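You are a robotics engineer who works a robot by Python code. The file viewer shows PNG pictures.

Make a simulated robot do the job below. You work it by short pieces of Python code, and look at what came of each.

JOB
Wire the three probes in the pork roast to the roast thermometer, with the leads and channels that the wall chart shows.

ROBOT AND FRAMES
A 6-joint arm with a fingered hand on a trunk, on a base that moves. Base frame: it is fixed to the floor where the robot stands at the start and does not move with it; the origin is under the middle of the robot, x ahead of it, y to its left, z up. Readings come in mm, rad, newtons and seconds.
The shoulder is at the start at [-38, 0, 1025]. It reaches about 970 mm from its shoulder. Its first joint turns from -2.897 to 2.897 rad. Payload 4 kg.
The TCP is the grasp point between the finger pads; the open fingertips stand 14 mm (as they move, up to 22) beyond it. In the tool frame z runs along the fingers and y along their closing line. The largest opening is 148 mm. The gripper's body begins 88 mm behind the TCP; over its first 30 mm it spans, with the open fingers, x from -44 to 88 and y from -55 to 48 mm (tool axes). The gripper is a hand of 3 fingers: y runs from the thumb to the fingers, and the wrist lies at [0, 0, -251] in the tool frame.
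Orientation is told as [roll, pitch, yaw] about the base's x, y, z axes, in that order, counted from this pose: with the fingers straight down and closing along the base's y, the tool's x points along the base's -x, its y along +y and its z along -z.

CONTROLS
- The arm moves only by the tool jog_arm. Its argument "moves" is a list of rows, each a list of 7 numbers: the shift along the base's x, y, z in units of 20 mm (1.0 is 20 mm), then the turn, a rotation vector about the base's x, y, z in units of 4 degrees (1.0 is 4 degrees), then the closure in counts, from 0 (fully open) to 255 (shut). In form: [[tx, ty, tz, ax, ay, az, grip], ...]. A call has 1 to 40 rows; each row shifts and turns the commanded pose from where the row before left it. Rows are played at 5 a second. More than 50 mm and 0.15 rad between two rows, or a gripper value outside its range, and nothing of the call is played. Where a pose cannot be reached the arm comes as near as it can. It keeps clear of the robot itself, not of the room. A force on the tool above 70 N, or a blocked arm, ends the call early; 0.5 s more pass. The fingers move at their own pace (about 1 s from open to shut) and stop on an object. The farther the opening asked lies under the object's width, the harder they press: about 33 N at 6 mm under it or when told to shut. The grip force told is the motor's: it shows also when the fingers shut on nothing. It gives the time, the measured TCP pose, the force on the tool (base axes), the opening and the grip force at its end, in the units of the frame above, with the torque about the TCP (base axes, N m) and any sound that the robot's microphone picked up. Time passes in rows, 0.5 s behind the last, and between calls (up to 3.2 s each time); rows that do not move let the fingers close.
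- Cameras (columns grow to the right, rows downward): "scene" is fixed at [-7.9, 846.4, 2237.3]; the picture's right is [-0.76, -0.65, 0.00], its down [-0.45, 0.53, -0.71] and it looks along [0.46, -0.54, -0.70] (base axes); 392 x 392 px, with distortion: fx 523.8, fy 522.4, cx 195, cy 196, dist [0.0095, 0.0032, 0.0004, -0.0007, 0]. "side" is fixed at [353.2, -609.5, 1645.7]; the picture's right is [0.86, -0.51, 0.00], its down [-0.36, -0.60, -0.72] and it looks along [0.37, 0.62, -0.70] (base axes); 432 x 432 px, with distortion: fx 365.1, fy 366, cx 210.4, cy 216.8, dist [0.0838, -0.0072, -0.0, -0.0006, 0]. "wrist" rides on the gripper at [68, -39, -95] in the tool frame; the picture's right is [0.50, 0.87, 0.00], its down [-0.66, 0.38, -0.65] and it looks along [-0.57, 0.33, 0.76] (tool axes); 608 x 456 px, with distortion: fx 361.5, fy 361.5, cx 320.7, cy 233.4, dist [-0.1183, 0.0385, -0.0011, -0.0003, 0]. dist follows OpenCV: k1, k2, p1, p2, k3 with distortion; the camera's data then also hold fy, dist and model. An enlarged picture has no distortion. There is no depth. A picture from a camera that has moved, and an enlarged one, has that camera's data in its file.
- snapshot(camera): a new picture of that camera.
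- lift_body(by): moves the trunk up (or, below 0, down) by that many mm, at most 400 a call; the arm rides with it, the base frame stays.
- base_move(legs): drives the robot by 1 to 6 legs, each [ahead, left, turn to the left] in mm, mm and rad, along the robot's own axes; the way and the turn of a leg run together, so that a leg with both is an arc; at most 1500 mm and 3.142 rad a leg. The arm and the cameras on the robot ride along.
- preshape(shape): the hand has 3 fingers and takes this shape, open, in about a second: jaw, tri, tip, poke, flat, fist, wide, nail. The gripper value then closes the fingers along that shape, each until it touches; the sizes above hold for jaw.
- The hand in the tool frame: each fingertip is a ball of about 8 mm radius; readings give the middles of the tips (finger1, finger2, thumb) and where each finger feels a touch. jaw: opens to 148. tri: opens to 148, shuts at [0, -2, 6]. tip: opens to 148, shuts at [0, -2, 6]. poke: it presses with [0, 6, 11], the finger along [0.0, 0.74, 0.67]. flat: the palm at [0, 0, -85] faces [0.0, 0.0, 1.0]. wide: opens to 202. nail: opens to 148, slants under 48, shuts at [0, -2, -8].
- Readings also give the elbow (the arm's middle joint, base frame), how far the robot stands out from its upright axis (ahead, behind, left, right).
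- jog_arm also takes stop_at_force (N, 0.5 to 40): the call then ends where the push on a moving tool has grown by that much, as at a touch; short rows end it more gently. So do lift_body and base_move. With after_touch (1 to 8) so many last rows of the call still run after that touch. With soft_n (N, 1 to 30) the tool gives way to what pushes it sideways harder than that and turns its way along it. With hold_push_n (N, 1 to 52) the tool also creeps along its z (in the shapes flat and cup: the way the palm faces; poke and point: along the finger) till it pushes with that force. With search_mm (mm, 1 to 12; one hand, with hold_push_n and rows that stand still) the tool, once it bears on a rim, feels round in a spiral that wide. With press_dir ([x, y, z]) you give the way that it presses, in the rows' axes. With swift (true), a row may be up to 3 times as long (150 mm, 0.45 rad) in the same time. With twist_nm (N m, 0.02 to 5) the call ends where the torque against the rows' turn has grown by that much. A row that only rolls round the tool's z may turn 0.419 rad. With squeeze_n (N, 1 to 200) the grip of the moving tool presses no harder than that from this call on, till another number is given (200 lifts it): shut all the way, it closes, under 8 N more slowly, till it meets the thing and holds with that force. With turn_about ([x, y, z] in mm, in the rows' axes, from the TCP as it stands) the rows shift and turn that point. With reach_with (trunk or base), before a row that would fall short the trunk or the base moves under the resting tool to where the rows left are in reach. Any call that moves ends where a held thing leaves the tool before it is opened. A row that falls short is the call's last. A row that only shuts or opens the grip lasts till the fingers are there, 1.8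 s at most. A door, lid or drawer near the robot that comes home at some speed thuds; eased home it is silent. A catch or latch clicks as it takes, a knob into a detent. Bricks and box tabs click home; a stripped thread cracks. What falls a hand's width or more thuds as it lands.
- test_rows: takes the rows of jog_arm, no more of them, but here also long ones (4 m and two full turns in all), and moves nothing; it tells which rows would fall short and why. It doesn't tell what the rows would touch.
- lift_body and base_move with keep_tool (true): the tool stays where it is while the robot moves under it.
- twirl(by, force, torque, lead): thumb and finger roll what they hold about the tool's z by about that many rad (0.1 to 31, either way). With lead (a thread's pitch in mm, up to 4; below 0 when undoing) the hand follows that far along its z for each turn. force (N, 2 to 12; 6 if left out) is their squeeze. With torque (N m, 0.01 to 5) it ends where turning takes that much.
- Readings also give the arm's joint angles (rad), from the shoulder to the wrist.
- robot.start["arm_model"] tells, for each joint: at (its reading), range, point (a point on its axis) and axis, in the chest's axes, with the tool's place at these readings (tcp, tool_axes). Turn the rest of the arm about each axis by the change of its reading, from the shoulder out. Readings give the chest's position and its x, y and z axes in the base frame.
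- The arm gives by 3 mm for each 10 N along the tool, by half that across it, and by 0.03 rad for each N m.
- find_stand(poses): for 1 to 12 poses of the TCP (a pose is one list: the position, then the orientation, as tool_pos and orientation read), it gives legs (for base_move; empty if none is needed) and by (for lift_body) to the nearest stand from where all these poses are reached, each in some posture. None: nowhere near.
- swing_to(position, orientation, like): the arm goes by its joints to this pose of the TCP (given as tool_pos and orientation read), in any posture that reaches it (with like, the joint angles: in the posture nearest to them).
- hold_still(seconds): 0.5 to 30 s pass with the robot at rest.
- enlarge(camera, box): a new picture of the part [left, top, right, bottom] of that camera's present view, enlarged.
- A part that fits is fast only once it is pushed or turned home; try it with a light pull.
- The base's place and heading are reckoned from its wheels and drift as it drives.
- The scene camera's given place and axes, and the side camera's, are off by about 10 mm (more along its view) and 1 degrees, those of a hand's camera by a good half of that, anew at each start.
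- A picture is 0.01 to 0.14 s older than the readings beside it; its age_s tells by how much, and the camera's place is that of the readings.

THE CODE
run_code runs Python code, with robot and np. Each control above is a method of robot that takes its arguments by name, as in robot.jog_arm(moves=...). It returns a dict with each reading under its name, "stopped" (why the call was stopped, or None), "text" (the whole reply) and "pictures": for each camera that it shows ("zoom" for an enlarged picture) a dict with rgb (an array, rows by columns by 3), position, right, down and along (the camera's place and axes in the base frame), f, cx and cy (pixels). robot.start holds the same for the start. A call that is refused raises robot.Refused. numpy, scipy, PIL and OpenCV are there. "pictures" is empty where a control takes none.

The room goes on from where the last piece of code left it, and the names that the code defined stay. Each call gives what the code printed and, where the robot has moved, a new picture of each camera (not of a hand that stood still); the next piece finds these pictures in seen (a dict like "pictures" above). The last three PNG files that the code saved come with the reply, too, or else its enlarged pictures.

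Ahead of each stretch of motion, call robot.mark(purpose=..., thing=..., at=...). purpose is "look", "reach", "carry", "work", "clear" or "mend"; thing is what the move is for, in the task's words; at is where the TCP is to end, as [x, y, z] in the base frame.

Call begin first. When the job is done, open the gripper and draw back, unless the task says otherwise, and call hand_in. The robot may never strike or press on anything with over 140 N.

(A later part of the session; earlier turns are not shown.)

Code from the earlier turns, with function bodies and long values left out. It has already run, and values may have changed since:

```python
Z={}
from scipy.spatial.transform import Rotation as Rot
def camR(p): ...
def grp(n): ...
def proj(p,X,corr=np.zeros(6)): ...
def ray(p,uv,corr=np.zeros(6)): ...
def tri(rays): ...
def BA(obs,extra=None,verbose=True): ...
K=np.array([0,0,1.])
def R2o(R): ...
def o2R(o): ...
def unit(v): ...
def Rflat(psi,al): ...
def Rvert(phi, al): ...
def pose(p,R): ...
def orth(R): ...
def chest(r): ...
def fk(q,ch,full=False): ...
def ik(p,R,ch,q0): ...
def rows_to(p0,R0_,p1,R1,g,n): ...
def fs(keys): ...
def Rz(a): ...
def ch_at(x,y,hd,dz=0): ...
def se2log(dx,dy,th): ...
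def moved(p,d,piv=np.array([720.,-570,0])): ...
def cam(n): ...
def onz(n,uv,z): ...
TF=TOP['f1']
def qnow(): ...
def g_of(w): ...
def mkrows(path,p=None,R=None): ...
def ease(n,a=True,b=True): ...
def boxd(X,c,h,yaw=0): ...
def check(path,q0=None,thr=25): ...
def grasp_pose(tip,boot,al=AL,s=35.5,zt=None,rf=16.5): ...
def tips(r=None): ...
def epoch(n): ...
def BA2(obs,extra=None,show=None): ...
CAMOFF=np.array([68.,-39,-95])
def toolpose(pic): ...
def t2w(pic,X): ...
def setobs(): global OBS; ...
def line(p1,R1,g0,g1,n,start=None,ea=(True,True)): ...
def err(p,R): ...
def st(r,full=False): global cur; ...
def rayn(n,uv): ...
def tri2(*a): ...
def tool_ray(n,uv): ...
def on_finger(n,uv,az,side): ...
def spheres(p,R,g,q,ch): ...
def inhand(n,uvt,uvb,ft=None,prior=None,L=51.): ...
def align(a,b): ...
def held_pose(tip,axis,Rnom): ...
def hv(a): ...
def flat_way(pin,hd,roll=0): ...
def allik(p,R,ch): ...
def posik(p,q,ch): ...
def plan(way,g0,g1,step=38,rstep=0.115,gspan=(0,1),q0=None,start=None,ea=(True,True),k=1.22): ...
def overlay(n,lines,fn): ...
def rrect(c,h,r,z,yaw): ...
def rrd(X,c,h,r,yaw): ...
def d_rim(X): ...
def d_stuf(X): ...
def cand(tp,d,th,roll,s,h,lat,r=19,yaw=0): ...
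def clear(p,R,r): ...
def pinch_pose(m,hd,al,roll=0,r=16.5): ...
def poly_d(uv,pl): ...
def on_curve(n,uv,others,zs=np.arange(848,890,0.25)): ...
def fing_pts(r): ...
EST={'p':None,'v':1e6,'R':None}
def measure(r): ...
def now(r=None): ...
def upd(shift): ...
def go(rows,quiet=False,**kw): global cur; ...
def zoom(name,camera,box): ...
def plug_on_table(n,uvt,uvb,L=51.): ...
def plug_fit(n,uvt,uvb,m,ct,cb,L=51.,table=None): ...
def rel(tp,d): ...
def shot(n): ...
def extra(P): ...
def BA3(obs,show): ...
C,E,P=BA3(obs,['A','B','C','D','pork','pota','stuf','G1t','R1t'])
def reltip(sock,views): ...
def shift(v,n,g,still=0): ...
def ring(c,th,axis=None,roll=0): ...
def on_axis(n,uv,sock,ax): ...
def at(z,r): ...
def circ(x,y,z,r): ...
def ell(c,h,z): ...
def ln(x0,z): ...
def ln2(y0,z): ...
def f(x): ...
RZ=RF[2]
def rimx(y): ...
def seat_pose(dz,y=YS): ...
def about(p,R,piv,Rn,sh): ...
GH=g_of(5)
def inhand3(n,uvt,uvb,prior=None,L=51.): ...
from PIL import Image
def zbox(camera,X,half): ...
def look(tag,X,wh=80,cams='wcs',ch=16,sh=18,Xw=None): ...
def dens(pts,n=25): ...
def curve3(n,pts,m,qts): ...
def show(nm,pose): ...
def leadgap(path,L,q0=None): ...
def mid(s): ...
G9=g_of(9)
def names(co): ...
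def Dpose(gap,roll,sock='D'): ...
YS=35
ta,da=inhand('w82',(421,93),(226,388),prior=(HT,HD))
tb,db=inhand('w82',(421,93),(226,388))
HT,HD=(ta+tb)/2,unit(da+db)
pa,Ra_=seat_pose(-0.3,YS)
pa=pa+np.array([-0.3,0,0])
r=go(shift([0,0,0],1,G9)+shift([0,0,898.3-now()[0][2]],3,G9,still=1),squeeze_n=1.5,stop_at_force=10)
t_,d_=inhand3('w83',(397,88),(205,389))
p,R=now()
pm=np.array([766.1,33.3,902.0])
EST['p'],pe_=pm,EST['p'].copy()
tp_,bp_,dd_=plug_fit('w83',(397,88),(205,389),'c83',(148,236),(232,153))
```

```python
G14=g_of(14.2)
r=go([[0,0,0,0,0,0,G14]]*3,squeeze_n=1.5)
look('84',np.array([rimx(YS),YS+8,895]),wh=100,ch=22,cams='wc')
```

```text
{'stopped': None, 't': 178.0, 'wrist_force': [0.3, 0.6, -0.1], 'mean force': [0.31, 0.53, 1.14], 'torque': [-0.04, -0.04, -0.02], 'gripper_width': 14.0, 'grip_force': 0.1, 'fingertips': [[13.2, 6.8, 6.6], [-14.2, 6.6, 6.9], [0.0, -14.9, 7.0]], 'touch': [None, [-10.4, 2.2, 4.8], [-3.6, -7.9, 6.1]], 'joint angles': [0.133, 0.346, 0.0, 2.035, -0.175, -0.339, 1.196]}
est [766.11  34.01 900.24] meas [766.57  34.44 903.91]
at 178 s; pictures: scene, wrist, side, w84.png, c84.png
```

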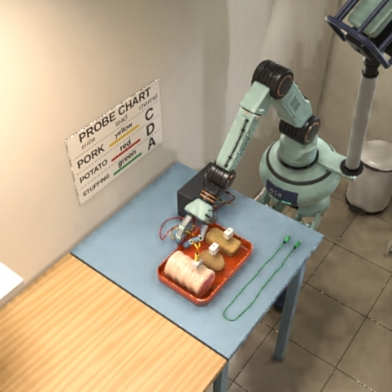

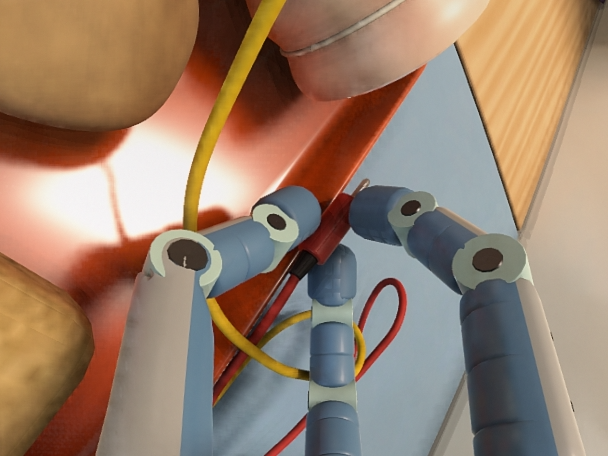

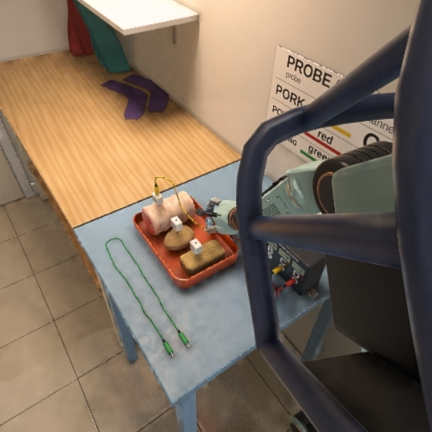

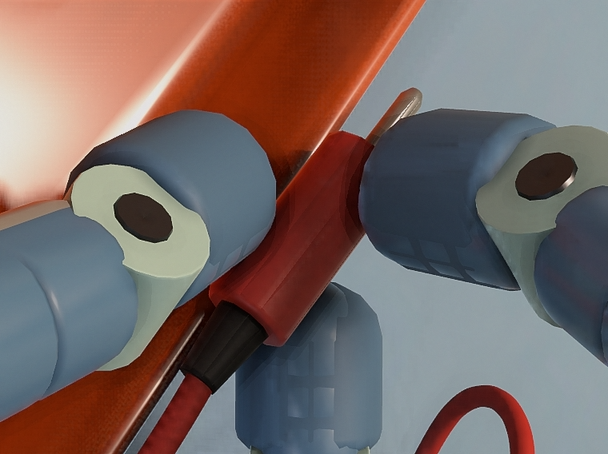

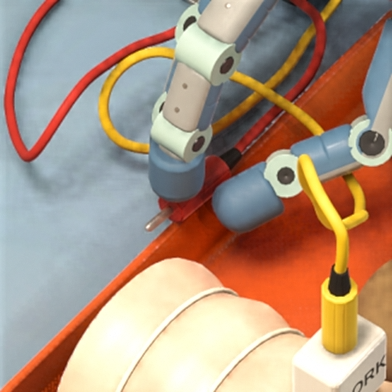

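```python
EST['p']=np.array([766.4,34.2,903.9]);EST['v']=0.6
p,R=now();Z['w84']['position']=p+R@CAMOFF
tp_,bp_,dd_=plug_fit('w84',(416,90),(197,379),'c84',(146,229),(236,153));rel(tp_,dd_);print(tp_[0]-rimx(tp_[1]),bp_[0]-rimx(bp_[1]))
print(R@TF)
```

```text
tip [765.98  67.88 899.71] boot [765.9   16.85 896.16] heading 89.9 pitch 4.0 res [ 0.4  0.4  0.1 -0.2 -0.   0.7  0.1  0. ]
f1 s 18.4 left -0.2 up 13.3
f2 s 34.4 left -13.4 up -4.6
th s 32.6 left 12.3 up -3.5
0.05866309559678484 -1.544310885742675
[[-0.51 -0.86  0.02]
 [-0.52  0.33  0.79]
 [-0.68  0.39 -0.62]]
at 178 s; pictures: none, as the robot has not moved
```

```python
r=go(shift([-0.4,0,-3.6],2,G14,still=1),squeeze_n=1.5,stop_at_force=10)
if r['stopped'] is None and r['wrist_force'][2]<8:
    robot.mark(purpose='carry',thing='second red plug to the potato probe',at=[float(a) for a in P['pota']+K*40])
    r=go([[0,0,0,0,0,0,GH]]*2+shift([0,0,17],3,GH),squeeze_n=22)
look('85',np.array([rimx(YS),YS+5,910]),wh=100,ch=36,sh=50)
```

```text
{'stopped': None, 't': 179.1, 'wrist_force': [-0.5, -1.0, 7.9], 'torque': [0.1, -0.03, -0.03], 'gripper_width': 14.3, 'grip_force': 0.1, 'fingertips': [[15.9, 8.8, 7.0], [-12.4, 7.2, 5.9], [0.0, -14.9, 7.0]], 'touch': [[12.5, 6.8, 10.2], None, None], 'joint angles': [0.129, 0.36, 0.0, 2.035, -0.164, -0.349, 1.185]}
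est [765.85  33.46 898.9 ] meas [765.71  32.75 897.55]
{'stopped': None, 't': 180.6, 'wrist_force': [0.1, 0.9, 0.7], 'torque': [0.0, 0.03, 0.02], 'gripper_width': 13.0, 'grip_force': 13.7, 'fingertips': [[13.5, 8.5, 5.9], [-11.1, 5.5, 3.9], [-0.4, -10.8, 4.3]], 'touch': [[11.4, 7.1, 11.3], [-6.4, 1.4, 2.8], [0.0, -5.5, 3.4]], 'joint angles': [0.131, 0.33, 0.0, 2.028, -0.188, -0.304, 1.211]}
est [765.57  33.49 913.84] meas [765.05  33.55 910.04]
at 181 s; pictures: scene, wrist, side, w85.png, c85.png, s85.png
```

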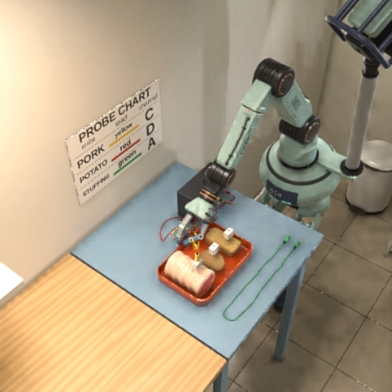

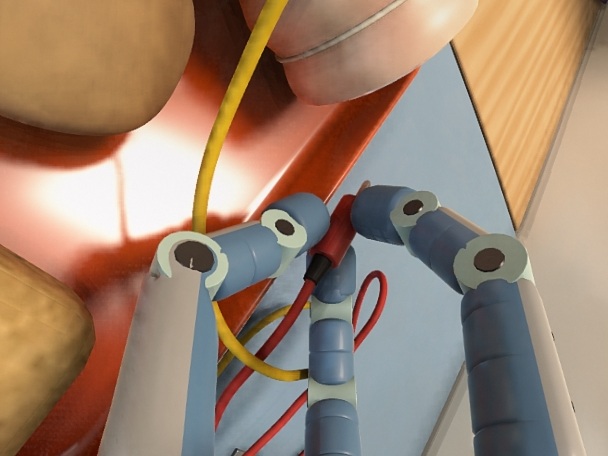

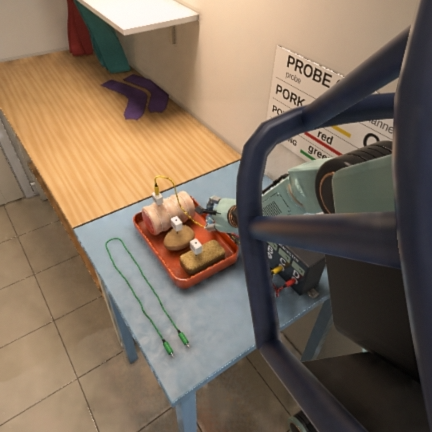

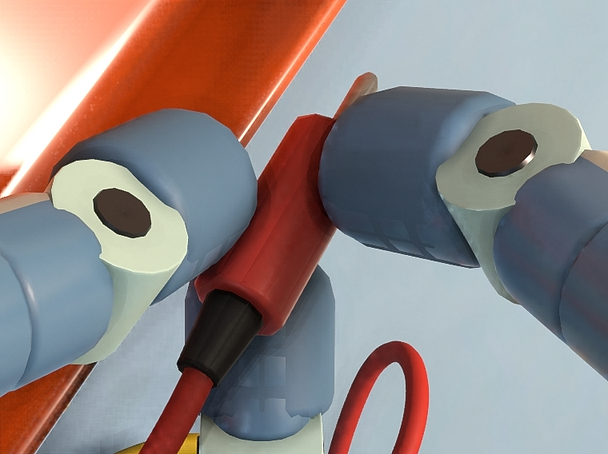

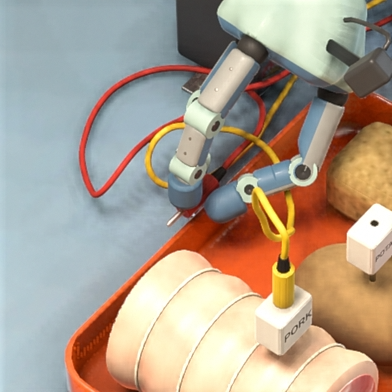

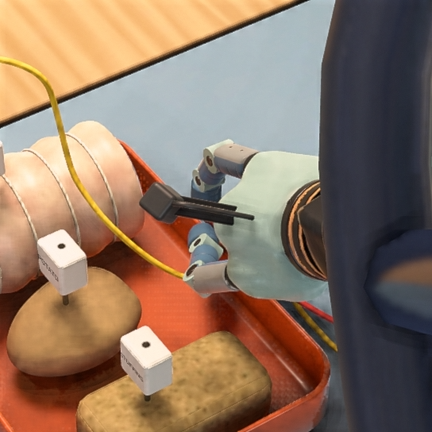

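```python
EST['p']=np.array([765.1,33.5,910.1]);EST['v']=0.6
p,R=now();Z['w85']['position']=p+R@CAMOFF
t_,d_=inhand3('w85',(373,74),(195,378));print(p+R@t_,R@d_);rel(p+R@t_,R@d_)
tp_,bp_,dd_=plug_fit('w85',(373,74),(195,378),'c85',(168,226),(221,173));rel(tp_,dd_)
zoom('c86','scene',[155,205,225,275]);Image.fromarray(Z['c86']['rgb']).resize((784,784),Image.BICUBIC).save('c86.png')
zoom('s86','side',[145,165,245,265]);Image.fromarray(Z['s86']['rgb']).resize((864,864),Image.BICUBIC).save('s86.png')
zoom('w86','wrist',[0,0,608,456]);Image.fromarray(Z['w86']['rgb']).save('w86.png')
```

```text
res [-0.    0.01  0.   -0.02] tip [15.57  8.18 28.55] virt axis [-0.04 -0.56  0.83] theta 34.4 s [19.7, 34.6, 32.8] dist [11.4, 11.4, 11.4]
[765.29  66.78 906.03] [-0.02  1.   -0.08]
f1 s 19.6 left 0.1 up 11.5
f2 s 34.5 left -8.9 up -6.2
th s 32.7 left 10.5 up -5.5
tip [765.67  67.17 905.57] boot [767.16  16.31 908.74] heading 91.7 pitch -3.6 res [-0.   0.3  0.6 -0.3 -0.6  0.1 -0.1  0. ]
f1 s 19.8 left 0.7 up 12.2
f2 s 35.1 left -8.1 up -5.4
th s 33.0 left 11.3 up -4.6
at 181 s; pictures: c86.png, s86.png, w86.png
```

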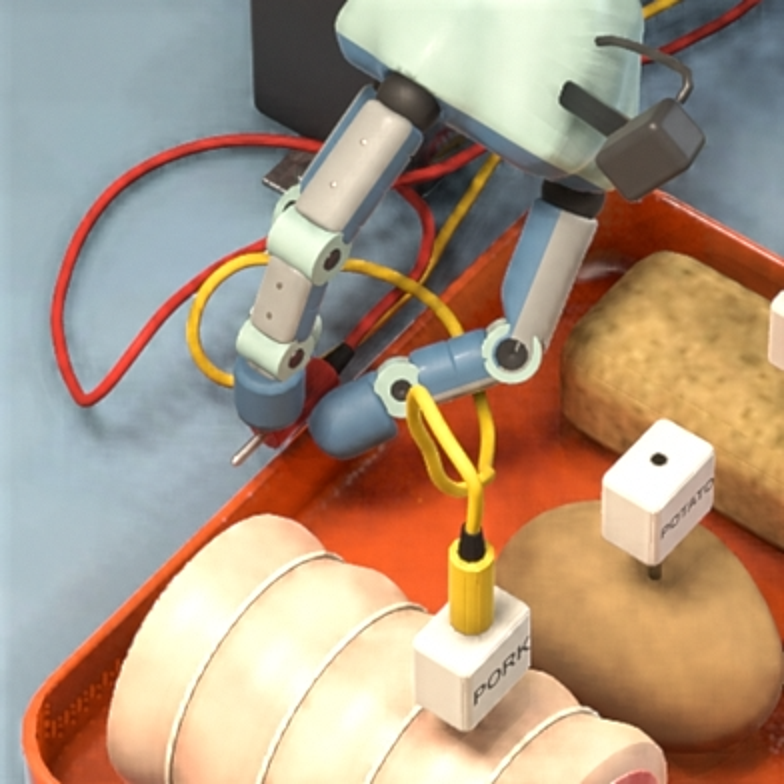

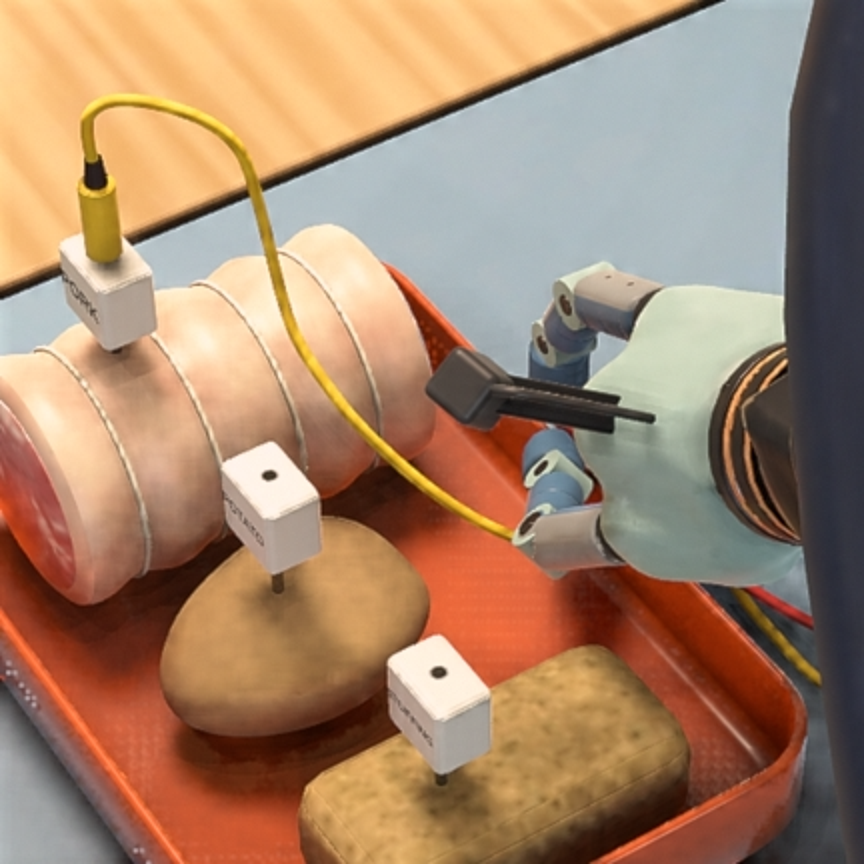

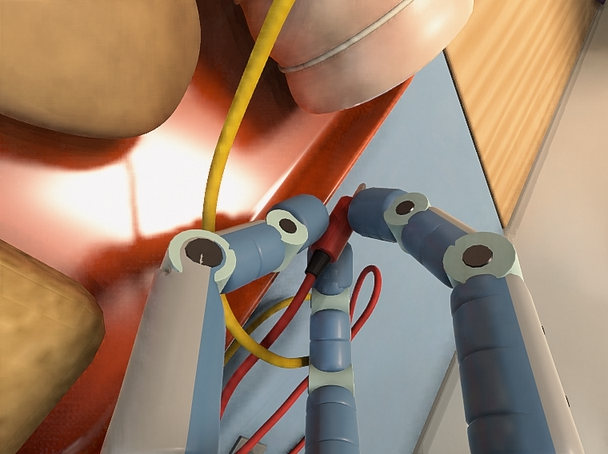

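```python
HT,HD=t_,d_
cy=np.array([(473,530),(474,485),(445,430),(418,392),(412,420),(432,478),(465,492),(487,465),(486,400),(455,325),(410,285),(350,263),(250,260),(205,290),(190,335),(205,370),(232,382)])/2
sy=np.array([(88,125),(130,100),(200,118),(240,150),(262,215),(285,310),(320,375),(380,445),(450,502),(512,537)])/2
Y3b=curve3('s86',sy,'c86',cy)
ch=chest(cur)
for th in (34,22):
  for phi in (150,170,190,210,230):
    Rv_=Rvert(phi,90-th)@TF;pp=P['pota']+K*14-Rv_@np.array([10,5,33.])
    print(th,phi,[a for a in allik(pp,Rv_,ch)])
```

```text
[44. 62.] [ 636.  117. 1038.] 0.1 19
[65. 50.] [ 645.  102. 1055.] 0.1 198
[100.  59.] [ 668.  103. 1037.] 0.0 91
[120.  75.] [ 675.   93. 1029.] 0.1 76
[131. 108.] [ 679.   88. 1004.] 0.0 107
[142. 155.] [679.  77. 973.] 0.0 135
[160. 188.] [683.  63. 954.] 0.0 152
[190. 222.] [694.  45. 931.] 0.0 25
[225. 251.] [710.  29. 910.] 0.0 32
[256. 268.] [721.   7. 907.] 0.0 195
34 150 []
34 170 [array([-0.31,  0.91,  0.45, -0.59,  1.89, -0.1 ])]
34 190 [array([-0.34,  0.64,  0.97, -0.64,  1.51, -0.22]), array([-0.34,  0.64,  0.97,  2.5 , -1.51,  2.92])]
34 210 [array([-0.34,  0.47,  1.28, -0.7 ,  1.21, -0.41]), array([-0.34,  0.47,  1.28,  2.44, -1.21,  2.73])]
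34 230 [array([-0.31,  0.33,  1.51, -0.73,  0.93, -0.66]), array([-0.31,  0.33,  1.51,  2.42, -0.93,  2.48])]
22 150 []
22 170 [array([-0.23,  0.74,  0.69, -0.39,  1.69, -0.08])]
22 190 [array([-0.25,  0.59,  0.97, -0.43,  1.46, -0.34]), array([-0.25,  0.59,  0.97,  2.71, -1.46,  2.8 ])]
22 210 [array([-0.25,  0.48,  1.18, -0.44,  1.24, -0.63]), array([-0.25,  0.48,  1.18,  2.7 , -1.24,  2.52])]
22 230 [array([-0.22,  0.39,  1.34, -0.41,  1.05, -0.96]), array([-0.22,  0.39,  1.33,  2.73, -1.05,  2.18])]
at 181 s; pictures: none, as the robot has not moved
```

```python
YL=dens([[637,117,1025],[636,117,1040],[645,110,1055],[668,103,1040],[675,93,1029],[679,88,1004],[679,77,973],[683,63,954],[694,45,931],[710,29,910],[721,10,903]],5)
RV=Rvert(192,60)@TF
pp,Rp=held_pose(P['pota']+K*19,-K,RV);print(pp,Rp[:,2])
p,R=now()
way=[(np.array([762,28,965]),None),(np.array([725,18,1025]),None),(np.array([670,20,1035]),None),(pp+K*8+np.array([3,0,0]),Rp,1),(pp,Rp)]
path=plan(way,GH,GH,step=24,rstep=0.10)
check(path,thr=30);leadgap(path,YL)
print([round(float(min(np.linalg.norm(YL-(a+B@(HT-HD*s)),axis=1).min() for s in (0,15,30,45)))) for a,B,g in path])
print([ (a.round(0).tolist(),(B@HD).round(2).tolist()) for a,B,g in path[::3]])
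rows=mkrows(path);print(robot.test_rows(moves=rows)['text'])
```

```text
[ 642.87   23.81 1013.36] [ 0.54  0.15 -0.83]
[[ 0.13  0.33  2.03 -0.19 -0.31  1.22]
 [ 0.09  0.22  1.88 -0.32  0.15  0.84]
 [-0.08  0.22  1.6  -0.48  0.74  0.35]
 [-0.26  0.4   1.28 -0.6   1.2  -0.03]
 [-0.33  0.57  1.07 -0.66  1.43 -0.22]
 [-0.33  0.57  1.08 -0.67  1.42 -0.21]]
rows 28 ikerr 0.0 max dq [0.03 0.04 0.06 0.02 0.08 0.06] minJ6 -0.3 end q [-0.33  0.57  1.08 -0.67  1.42 -0.21]
{('fing', 'tray'): (7, 0), ('fing', 'food'): (18, 0), ('fing', 'potato'): (14, 0), ('palm', 'thermo'): (17, 0)}
['4f', '8f', '14f', '20f', '28f', '35f', '43f', '51f', '60f', '60f', '59f', '59f', '59f', '59f', '58f', '57f', '57f', '57f', '56f', '55f', '51f', '47f', '45f', '43f', '42f', '39f', '37f', '36f']
[48, 49, 52, 56, 61, 64, 65, 66, 66, 65, 65, 64, 63, 62, 60, 58, 56, 54, 53, 54, 55, 58, 60, 61, 61, 61, 61, 60]
[([765.0, 33.0, 913.0], [-0.03, 1.0, -0.09]), ([765.0, 31.0, 934.0], [-0.12, 0.98, -0.17]), ([762.0, 29.0, 960.0], [-0.22, 0.92, -0.31]), ([756.0, 24.0, 987.0], [-0.29, 0.84, -0.46]), ([740.0, 20.0, 1012.0], [-0.33, 0.72, -0.62]), ([722.0, 18.0, 1026.0], [-0.31, 0.56, -0.76]), ([697.0, 19.0, 1032.0], [-0.25, 0.39, -0.89]), ([669.0, 20.0, 1035.0], [-0.15, 0.2, -0.97]), ([654.0, 23.0, 1029.0], [-0.04, 0.05, -1.0]), ([643.0, 24.0, 1013.0], [0.0, 0.0, -1.0])]
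every row is in reach
fingertips at the last pose, as now bent (base frame): [[633.0, 23.0, 1001.0], [648.0, 36.0, 1016.0], [652.0, 17.0, 1013.0]]
at 181 s; pictures: scene, wrist, side
```

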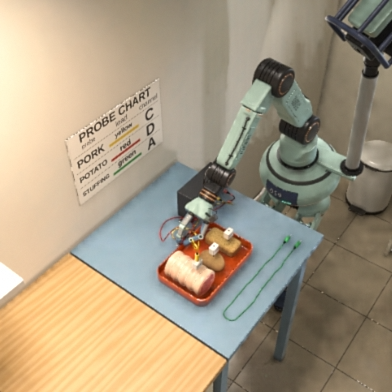

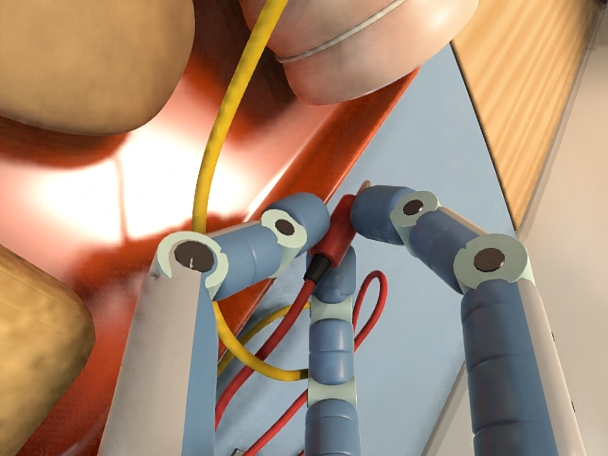

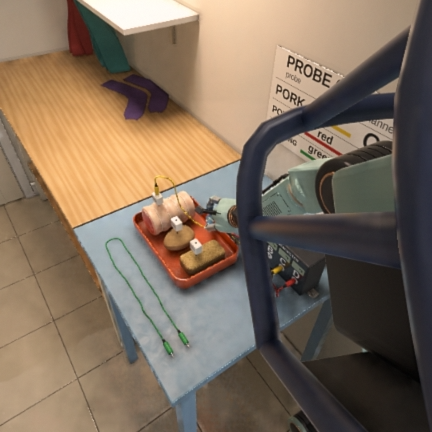

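```python
robot.mark(purpose='carry',thing='second red plug to the potato probe',at=[float(a) for a in pp-K*16])
r=go(rows)
look('87',P['pota']+K*14,wh=110,ch=20,sh=22,Xw=P['pota']+K*30)
p,R=now()
for c in 'wcs': print(c,proj(cam(c+'87'),np.array([P['pota'],p+R@HT,p+R@(HT-51*HD)]),C[grp(c)]).round(0).tolist())
```

```text
{'stopped': None, 't': 186.6, 'wrist_force': [-0.6, -0.2, 0.2], 'torque': [-0.02, -0.04, 0.02], 'gripper_width': 13.1, 'grip_force': 15.6, 'fingertips': [[11.0, 6.8, 4.6], [-10.0, 3.7, 4.0], [-0.5, -11.1, 4.3]], 'touch': [[8.2, 5.0, 7.0], [-5.1, 2.3, 3.4], [0.3, -5.6, 2.0]], 'joint angles': [-0.333, 0.583, 0.0, 1.056, -0.665, 1.435, -0.216]}
est [ 643.09   24.52 1014.42] meas [ 643.28   25.11 1015.31]
w [[376.0, 101.0], [323.0, 191.0], [163.0, 464.0]]
c [[194.0, 225.0], [194.0, 186.0], [198.0, 80.0]]
s [[218.0, 255.0], [214.0, 200.0], [202.0, 58.0]]
at 187 s; pictures: scene, wrist, side, w87.png, c87.png, s87.png
```

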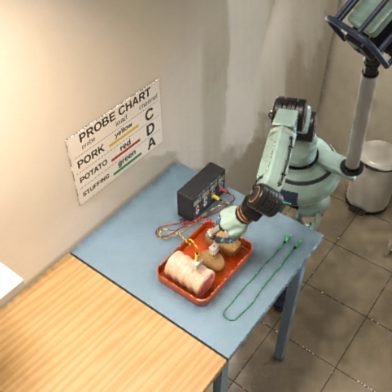

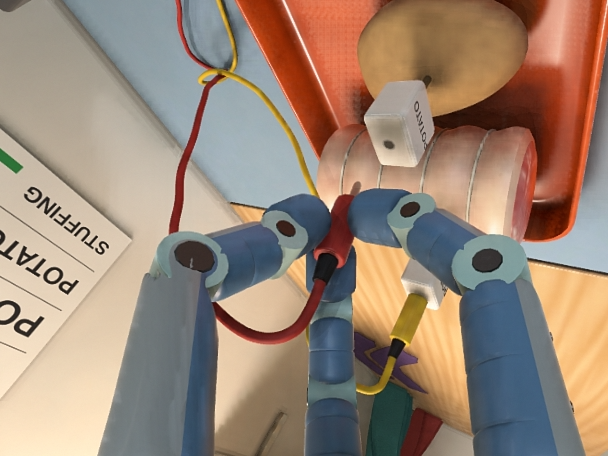

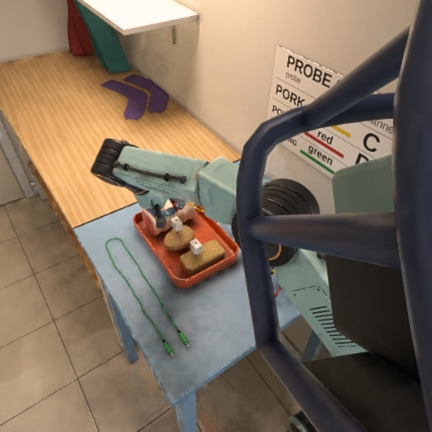

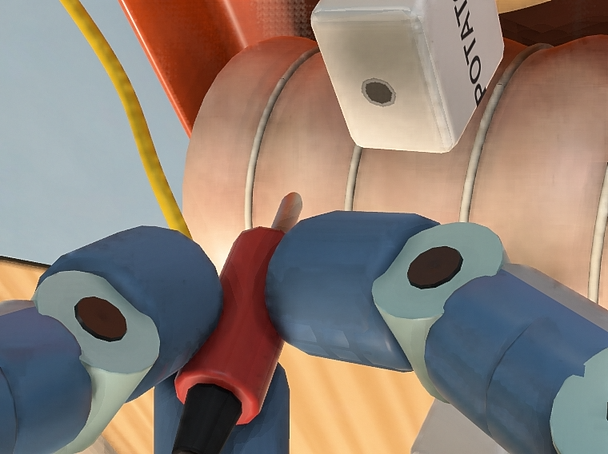

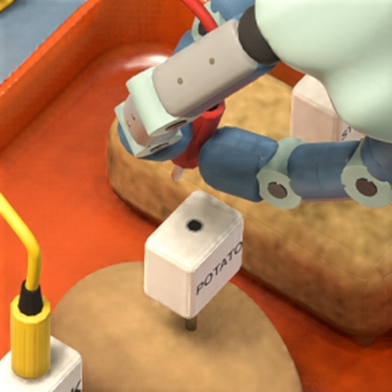

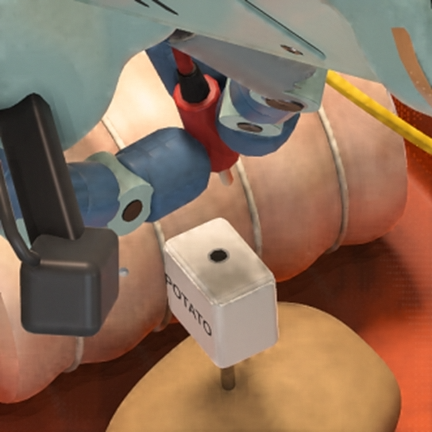

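```python
zoom('w88','wrist',[240,125,460,290]);Image.fromarray(Z['w88']['rgb']).save('w88.png')
X=reltip(P['pota'],[('w87',(294,194),(378,91)),('c87',(175,180),(194,225)),('s87',(228,184),(218,255))])
```

```text
tip-socket [ 6.08  3.15 21.21] res [0.17, 0.45, 0.15]
at 187 s; pictures: w88.png
```

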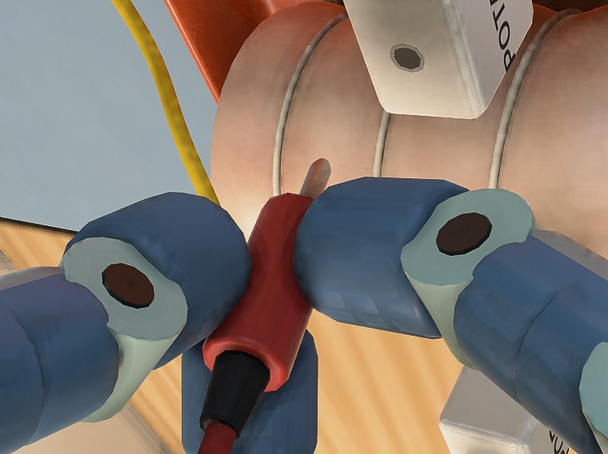

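```python
ta,da=inhand3('w88',(323,160),(219,428))
p,R=now();print(p+R@ta-P['pota'],R@da)
tp_,bp_,dd_=plug_fit('w88',(323,160),(219,428),'s87',(228,184),(178,47));print(tp_-P['pota'],dd_);rel(tp_,dd_) if False else None
print(R.T@(tp_-p),R.T@dd_)
```

```text
res [ 0.07 -0.88 -0.3   1.18] tip [11.18  6.04 31.88] virt axis [-0.03 -0.37  0.93] theta 22.0 s [25.2, 33.4, 32.3] dist [10.4, 10.9, 12.1]
[ 5.99  2.15 20.07] [ 0.21  0.06 -0.98]
tip [654.9   33.13 975.71] boot [ 647.52   35.48 1026.37] heading -17.7 pitch -81.3 res [ 0.6 -3.1 -0.6  3.8  0.6  2.4 -0.   0. ]
[10.67  8.23 14.84] [ 0.14 -0.05 -0.99]
[ 7.27  9.27 39.67] [0.44 0.12 0.89]
at 187 s; pictures: none, as the robot has not moved
```

```python
HT,HD=ta,da
p,R=now()
SK=P['pota']+((p+R@HT-P['pota'])-np.array([6.08,3.0,21.0]))
pn,Rn=held_pose(SK+K*4,-K,R)
path=line(pn,Rn,GH,GH,4);check(path);leadgap(path,YL)
r=go(mkrows(path))
look('89',P['pota']+K*10,wh=90,ch=16,sh=18,Xw=P['pota']+K*27)
p,R=now()
for c in 'wcs': print(c,proj(cam(c+'89'),np.array([P['pota'],p+R@HT,p+R@(HT-51*HD)]),C[grp(c)]).round(0).tolist())
```

```text
rows 4 ikerr 0.0 max dq [0.02 0.01 0.01 0.07 0.02 0.04] minJ6 1.36 end q [-0.25  0.56  1.07 -0.44  1.36 -0.33]
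{('fing', 'p_pota'): (18, 3)}
['34f', '32f', '31f', '30f']
{'stopped': None, 't': 188.0, 'wrist_force': [-0.3, 0.1, 0.0], 'torque': [0.0, 0.04, -0.01], 'gripper_width': 12.9, 'grip_force': 15.6, 'fingertips': [[11.0, 6.8, 4.6], [-10.0, 3.7, 4.0], [-0.5, -11.1, 4.3]], 'touch': [[8.9, 5.1, 7.2], [-5.0, 2.6, 3.1], [0.6, -5.6, 2.9]], 'joint angles': [-0.248, 0.559, 0.0, 1.066, -0.435, 1.36, -0.333]}
est [644.12  24.09 997.84] meas [644.18  25.09 997.12]
w [[359.0, 73.0], [356.0, 86.0], [228.0, 416.0]]
c [[194.0, 220.0], [196.0, 214.0], [200.0, 82.0]]
s [[219.0, 252.0], [217.0, 244.0], [205.0, 74.0]]
at 188 s; pictures: scene, wrist, side, w89.png, c89.png, s89.png
```

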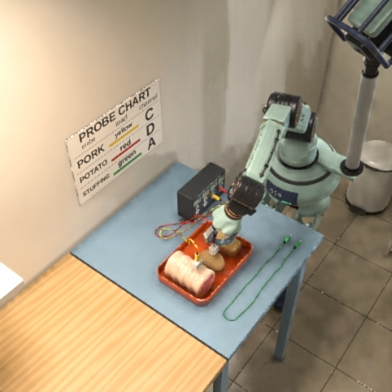

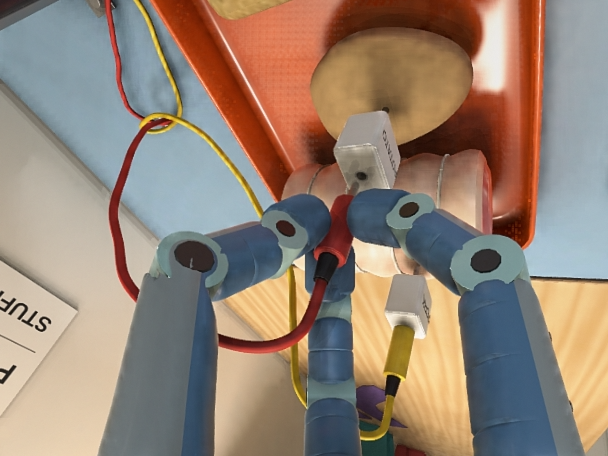

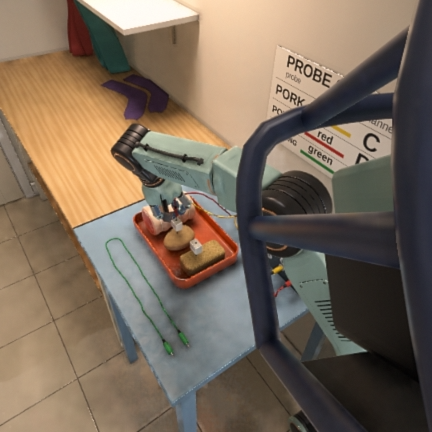

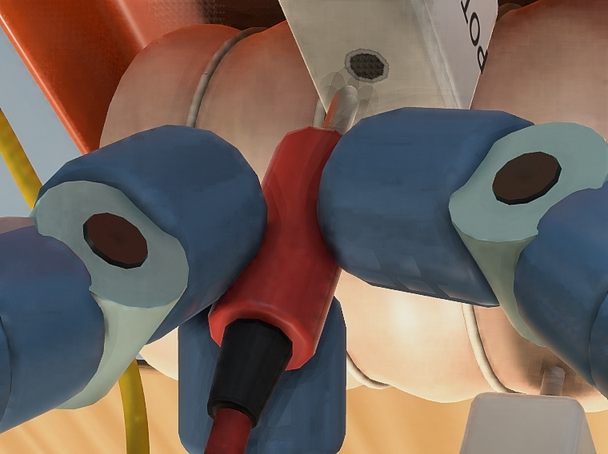

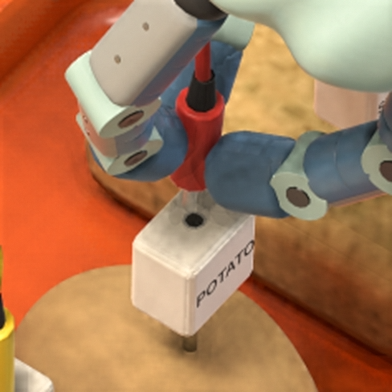

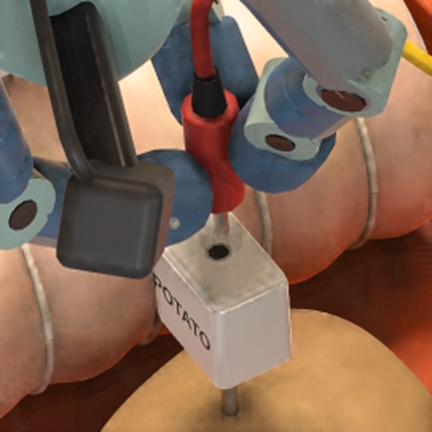

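```python
X=reltip(P['pota'],[('w89',(349,87),(367,65)),('c89',(189,211),(194,220)),('s89',(222,242),(219,252))])
Xb=reltip(P['pota'],[('w89',(232,414),(367,65)),('c89',(202,80),(194,220)),('s89',(205,77),(219,252))])
print(unit(X-Xb),np.linalg.norm(X-Xb))
ta,da=inhand3('w89',(349,87),(232,414));p,R=now();print(R@da)
```

```text
tip-socket [1.49 0.47 3.2 ] res [0.37, 0.22, 0.92]
tip-socket [-0.22 -0.92 54.49] res [0.29, 0.33, 0.68]
[ 0.03  0.03 -1.  ] 51.337833263249145
res [ 0.05 -0.7  -0.23  0.93] tip [10.31  5.54 32.34] virt axis [-0.02 -0.34  0.94] theta 20.0 s [25.7, 33.1, 32.2] dist [10.6, 11.0, 11.9]
[ 0.02  0.02 -1.  ]
at 188 s; pictures: none, as the robot has not moved
```

```python
p,R=now()
HT,HD=ta,unit(R.T@np.array([0.027,0.024,-1]))
SK=P['pota']+((p+R@HT-P['pota'])-np.array([1.45,0.5,3.2]))
pn,Rn=held_pose(SK+K*1.5,-K,R)
robot.mark(purpose='work',thing='press the red plug into the potato probe',at=[float(a) for a in pn-K*15])
rows=mkrows([(pn,Rn,GH)])+shift([0,0,-20],7,GH)
r=go(rows,stop_at_force=20)
look('90',P['pota']+K*10,wh=90,ch=16,sh=18,Xw=P['pota']+K*15)
```

```text
{'stopped': None, 't': 190.1, 'wrist_force': [-0.5, -0.4, 7.8], 'torque': [-0.04, 0.01, 0.01], 'gripper_width': 13.5, 'grip_force': 22.2, 'fingertips': [[10.9, 6.6, 5.3], [-9.9, 2.5, 3.5], [0.5, -10.5, 4.4]], 'touch': [[7.5, 4.9, 5.7], [-5.1, 1.8, 2.9], [-0.1, -6.1, 2.8]], 'joint angles': [-0.236, 0.581, 0.0, 1.066, -0.405, 1.344, -0.346], 'heard': 'snap'}
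est [643.48  24.25 977.49] meas [643.16  23.84 980.76]
at 190 s; pictures: scene, wrist, side, w90.png, c90.png, s90.png
```

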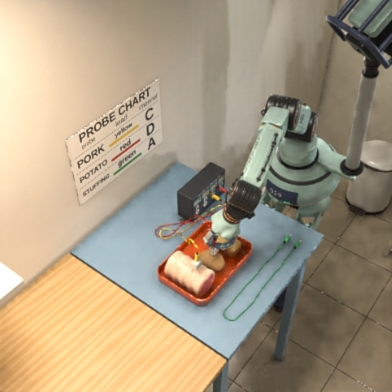

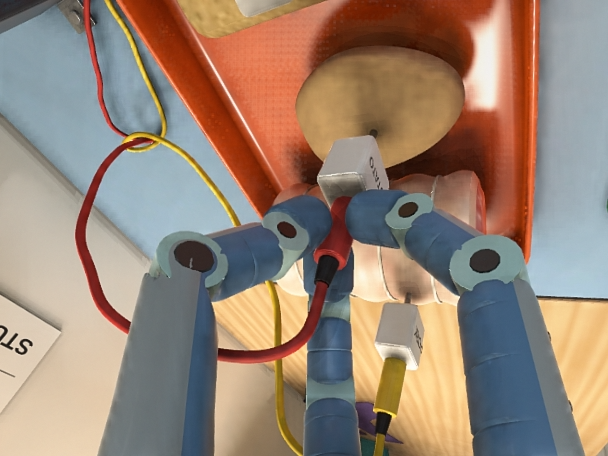

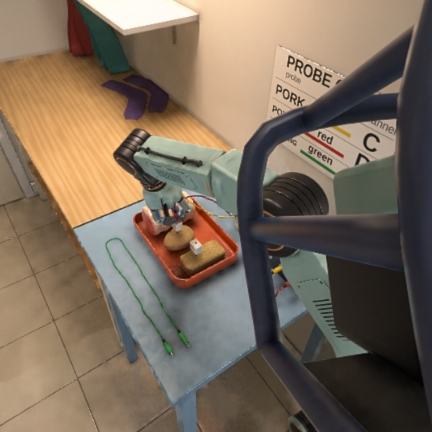

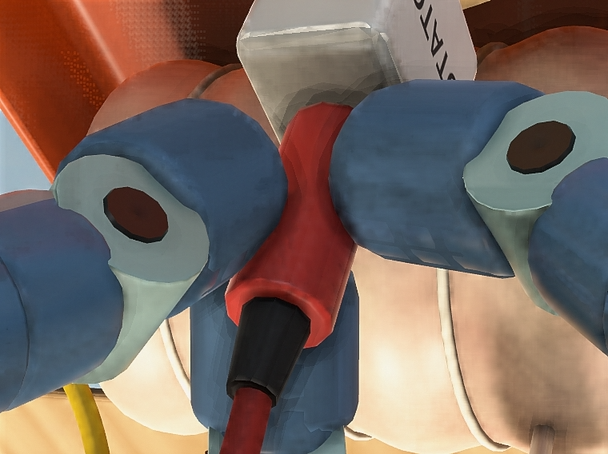

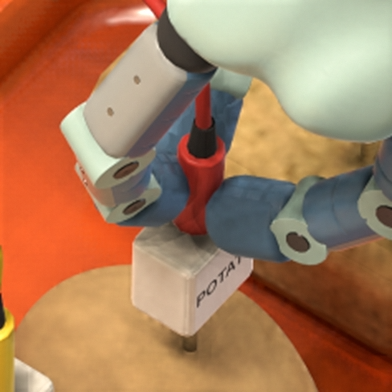

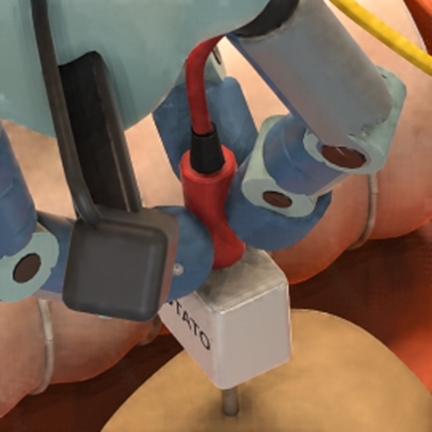

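```python
p,R=now()
robot.mark(purpose='work',thing='light pull on the red plug in the potato probe',at=[float(a) for a in p+K*6])
r=go(shift([0,0,6.7],2,GH,still=2))
zoom('c91','scene',[268,220,316,268]);Image.fromarray(Z['c91']['rgb']).resize((784,784),Image.BICUBIC).save('c91.png')
zoom('s91','side',[148,315,202,369]);Image.fromarray(Z['s91']['rgb']).resize((864,864),Image.BICUBIC).save('s91.png')
zoom('c92','scene',[150,170,330,350]);Image.fromarray(Z['c92']['rgb']).resize((784,784),Image.BICUBIC).save('c92.png')
```

```text
{'stopped': None, 't': 191.3, 'wrist_force': [-0.1, 0.3, -1.9], 'mean force': [0.1, 0.03, -2.85], 'torque': [-0.09, 0.07, 0.01], 'gripper_width': 12.3, 'grip_force': 22.0, 'fingertips': [[12.4, 6.6, 5.0], [-9.2, 3.8, 4.0], [0.5, -10.5, 4.4]], 'touch': [[8.0, 3.4, 6.8], [-4.3, 2.3, 2.3], [0.4, -5.7, 3.7]], 'joint angles': [-0.236, 0.583, 0.0, 1.061, -0.403, 1.353, -0.349]}
est [643.41  24.37 983.57] meas [643.21  24.74 981.66]
at 191 s; pictures: scene, wrist, side, c91.png, s91.png, c92.png
```

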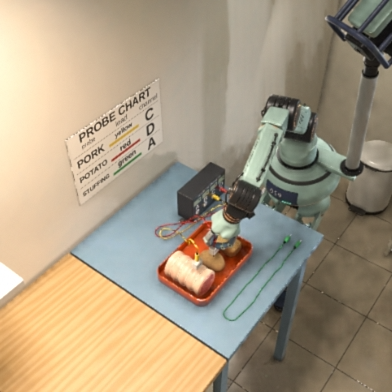

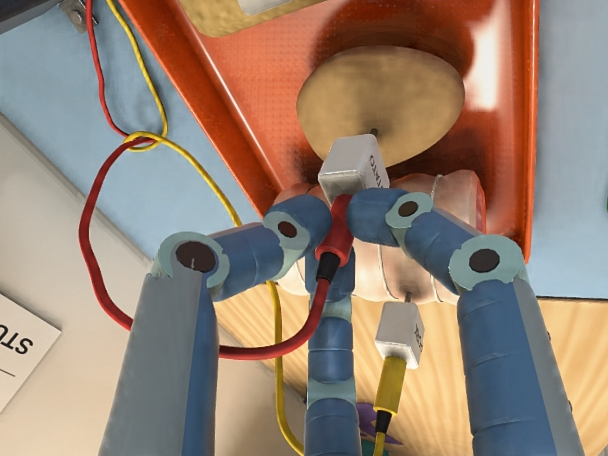

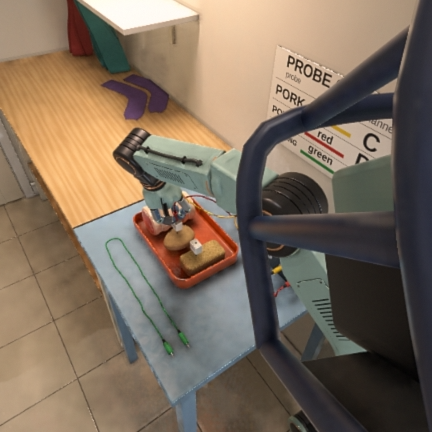

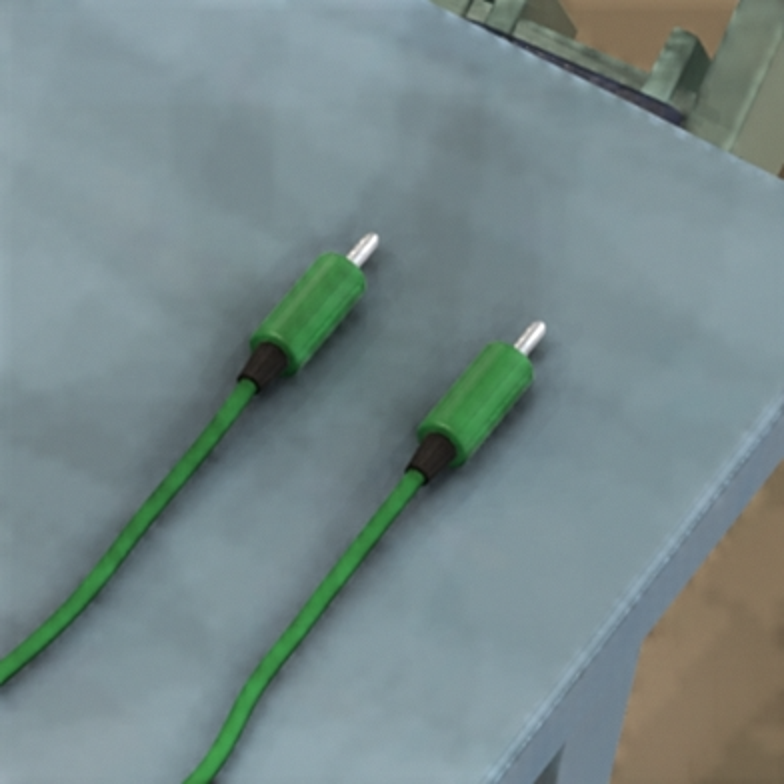

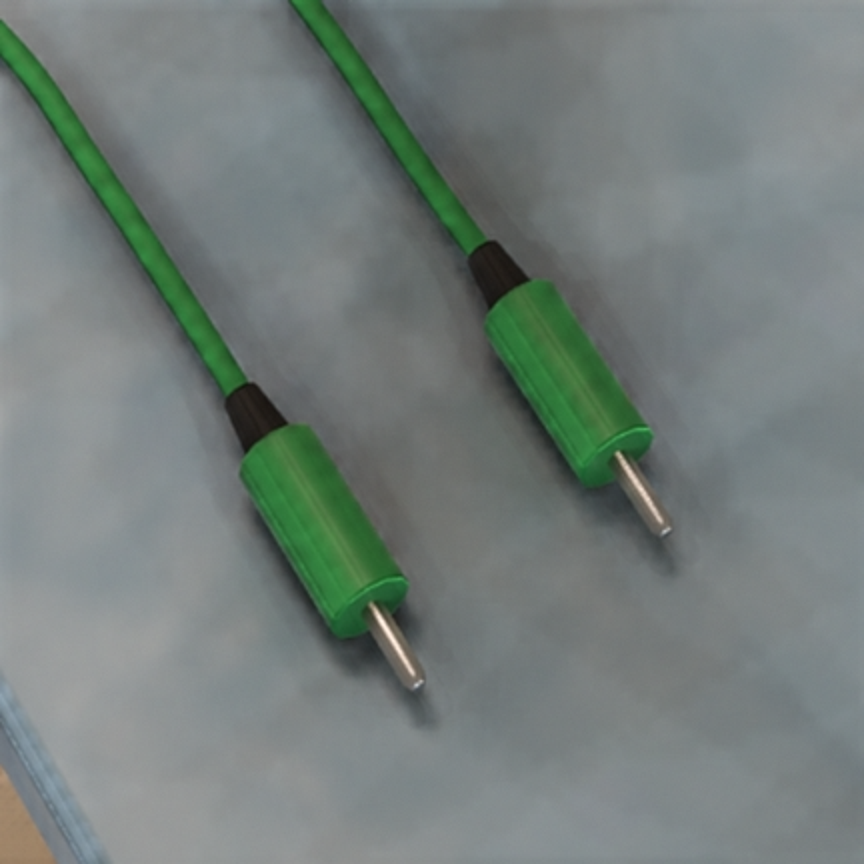

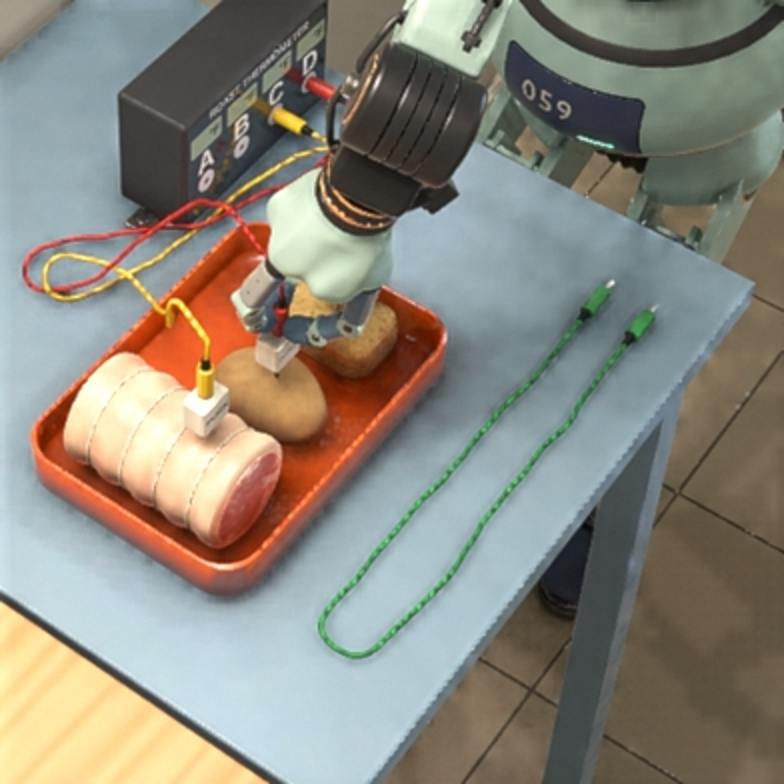

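```python
for nm,a,b in (('G2t',(375,235),(666,533)),('G2b',(248,385),(482,250)),('G1t',(543,323),(418,685)),('G1b',(416,476),(240,394))):
    a=np.array(a)/2;b=np.array(b)/2
    print(nm,onz('c91',a,857),onz('s91',b,857),tri2(('c91',a),('s91',b)))
zoom('c93','scene',[195,225,265,295]);Image.fromarray(Z['c93']['rgb']).resize((784,784),Image.BICUBIC).save('c93.png')
zoom('s93','side',[135,215,215,295]);Image.fromarray(Z['s93']['rgb']).resize((864,864),Image.BICUBIC).save('s93.png')
zoom('w93','wrist',[280,0,608,246]);Image.fromarray(Z['w93']['rgb']).save('w93.png')
```

```text
G2t [ 519.43 -253.46  857.  ] [ 520.27 -253.94  857.  ] (array([ 519.97, -253.84,  856.58]), [0.38, 0.38])
G2b [ 518.18 -201.39  857.  ] [ 519.26 -202.15  857.  ] (array([ 518.91, -201.94,  856.36]), [0.48, 0.48])
G1t [ 479.12 -254.71  857.  ] [ 480.19 -254.71  857.  ] (array([ 479.68, -254.8 ,  856.93]), [0.52, 0.52])
G1b [ 478.1  -202.43  857.  ] [ 479.05 -203.34  857.  ] (array([ 478.77, -203.05,  856.23]), [0.4, 0.4])
at 191 s; pictures: c93.png, s93.png, w93.png
```

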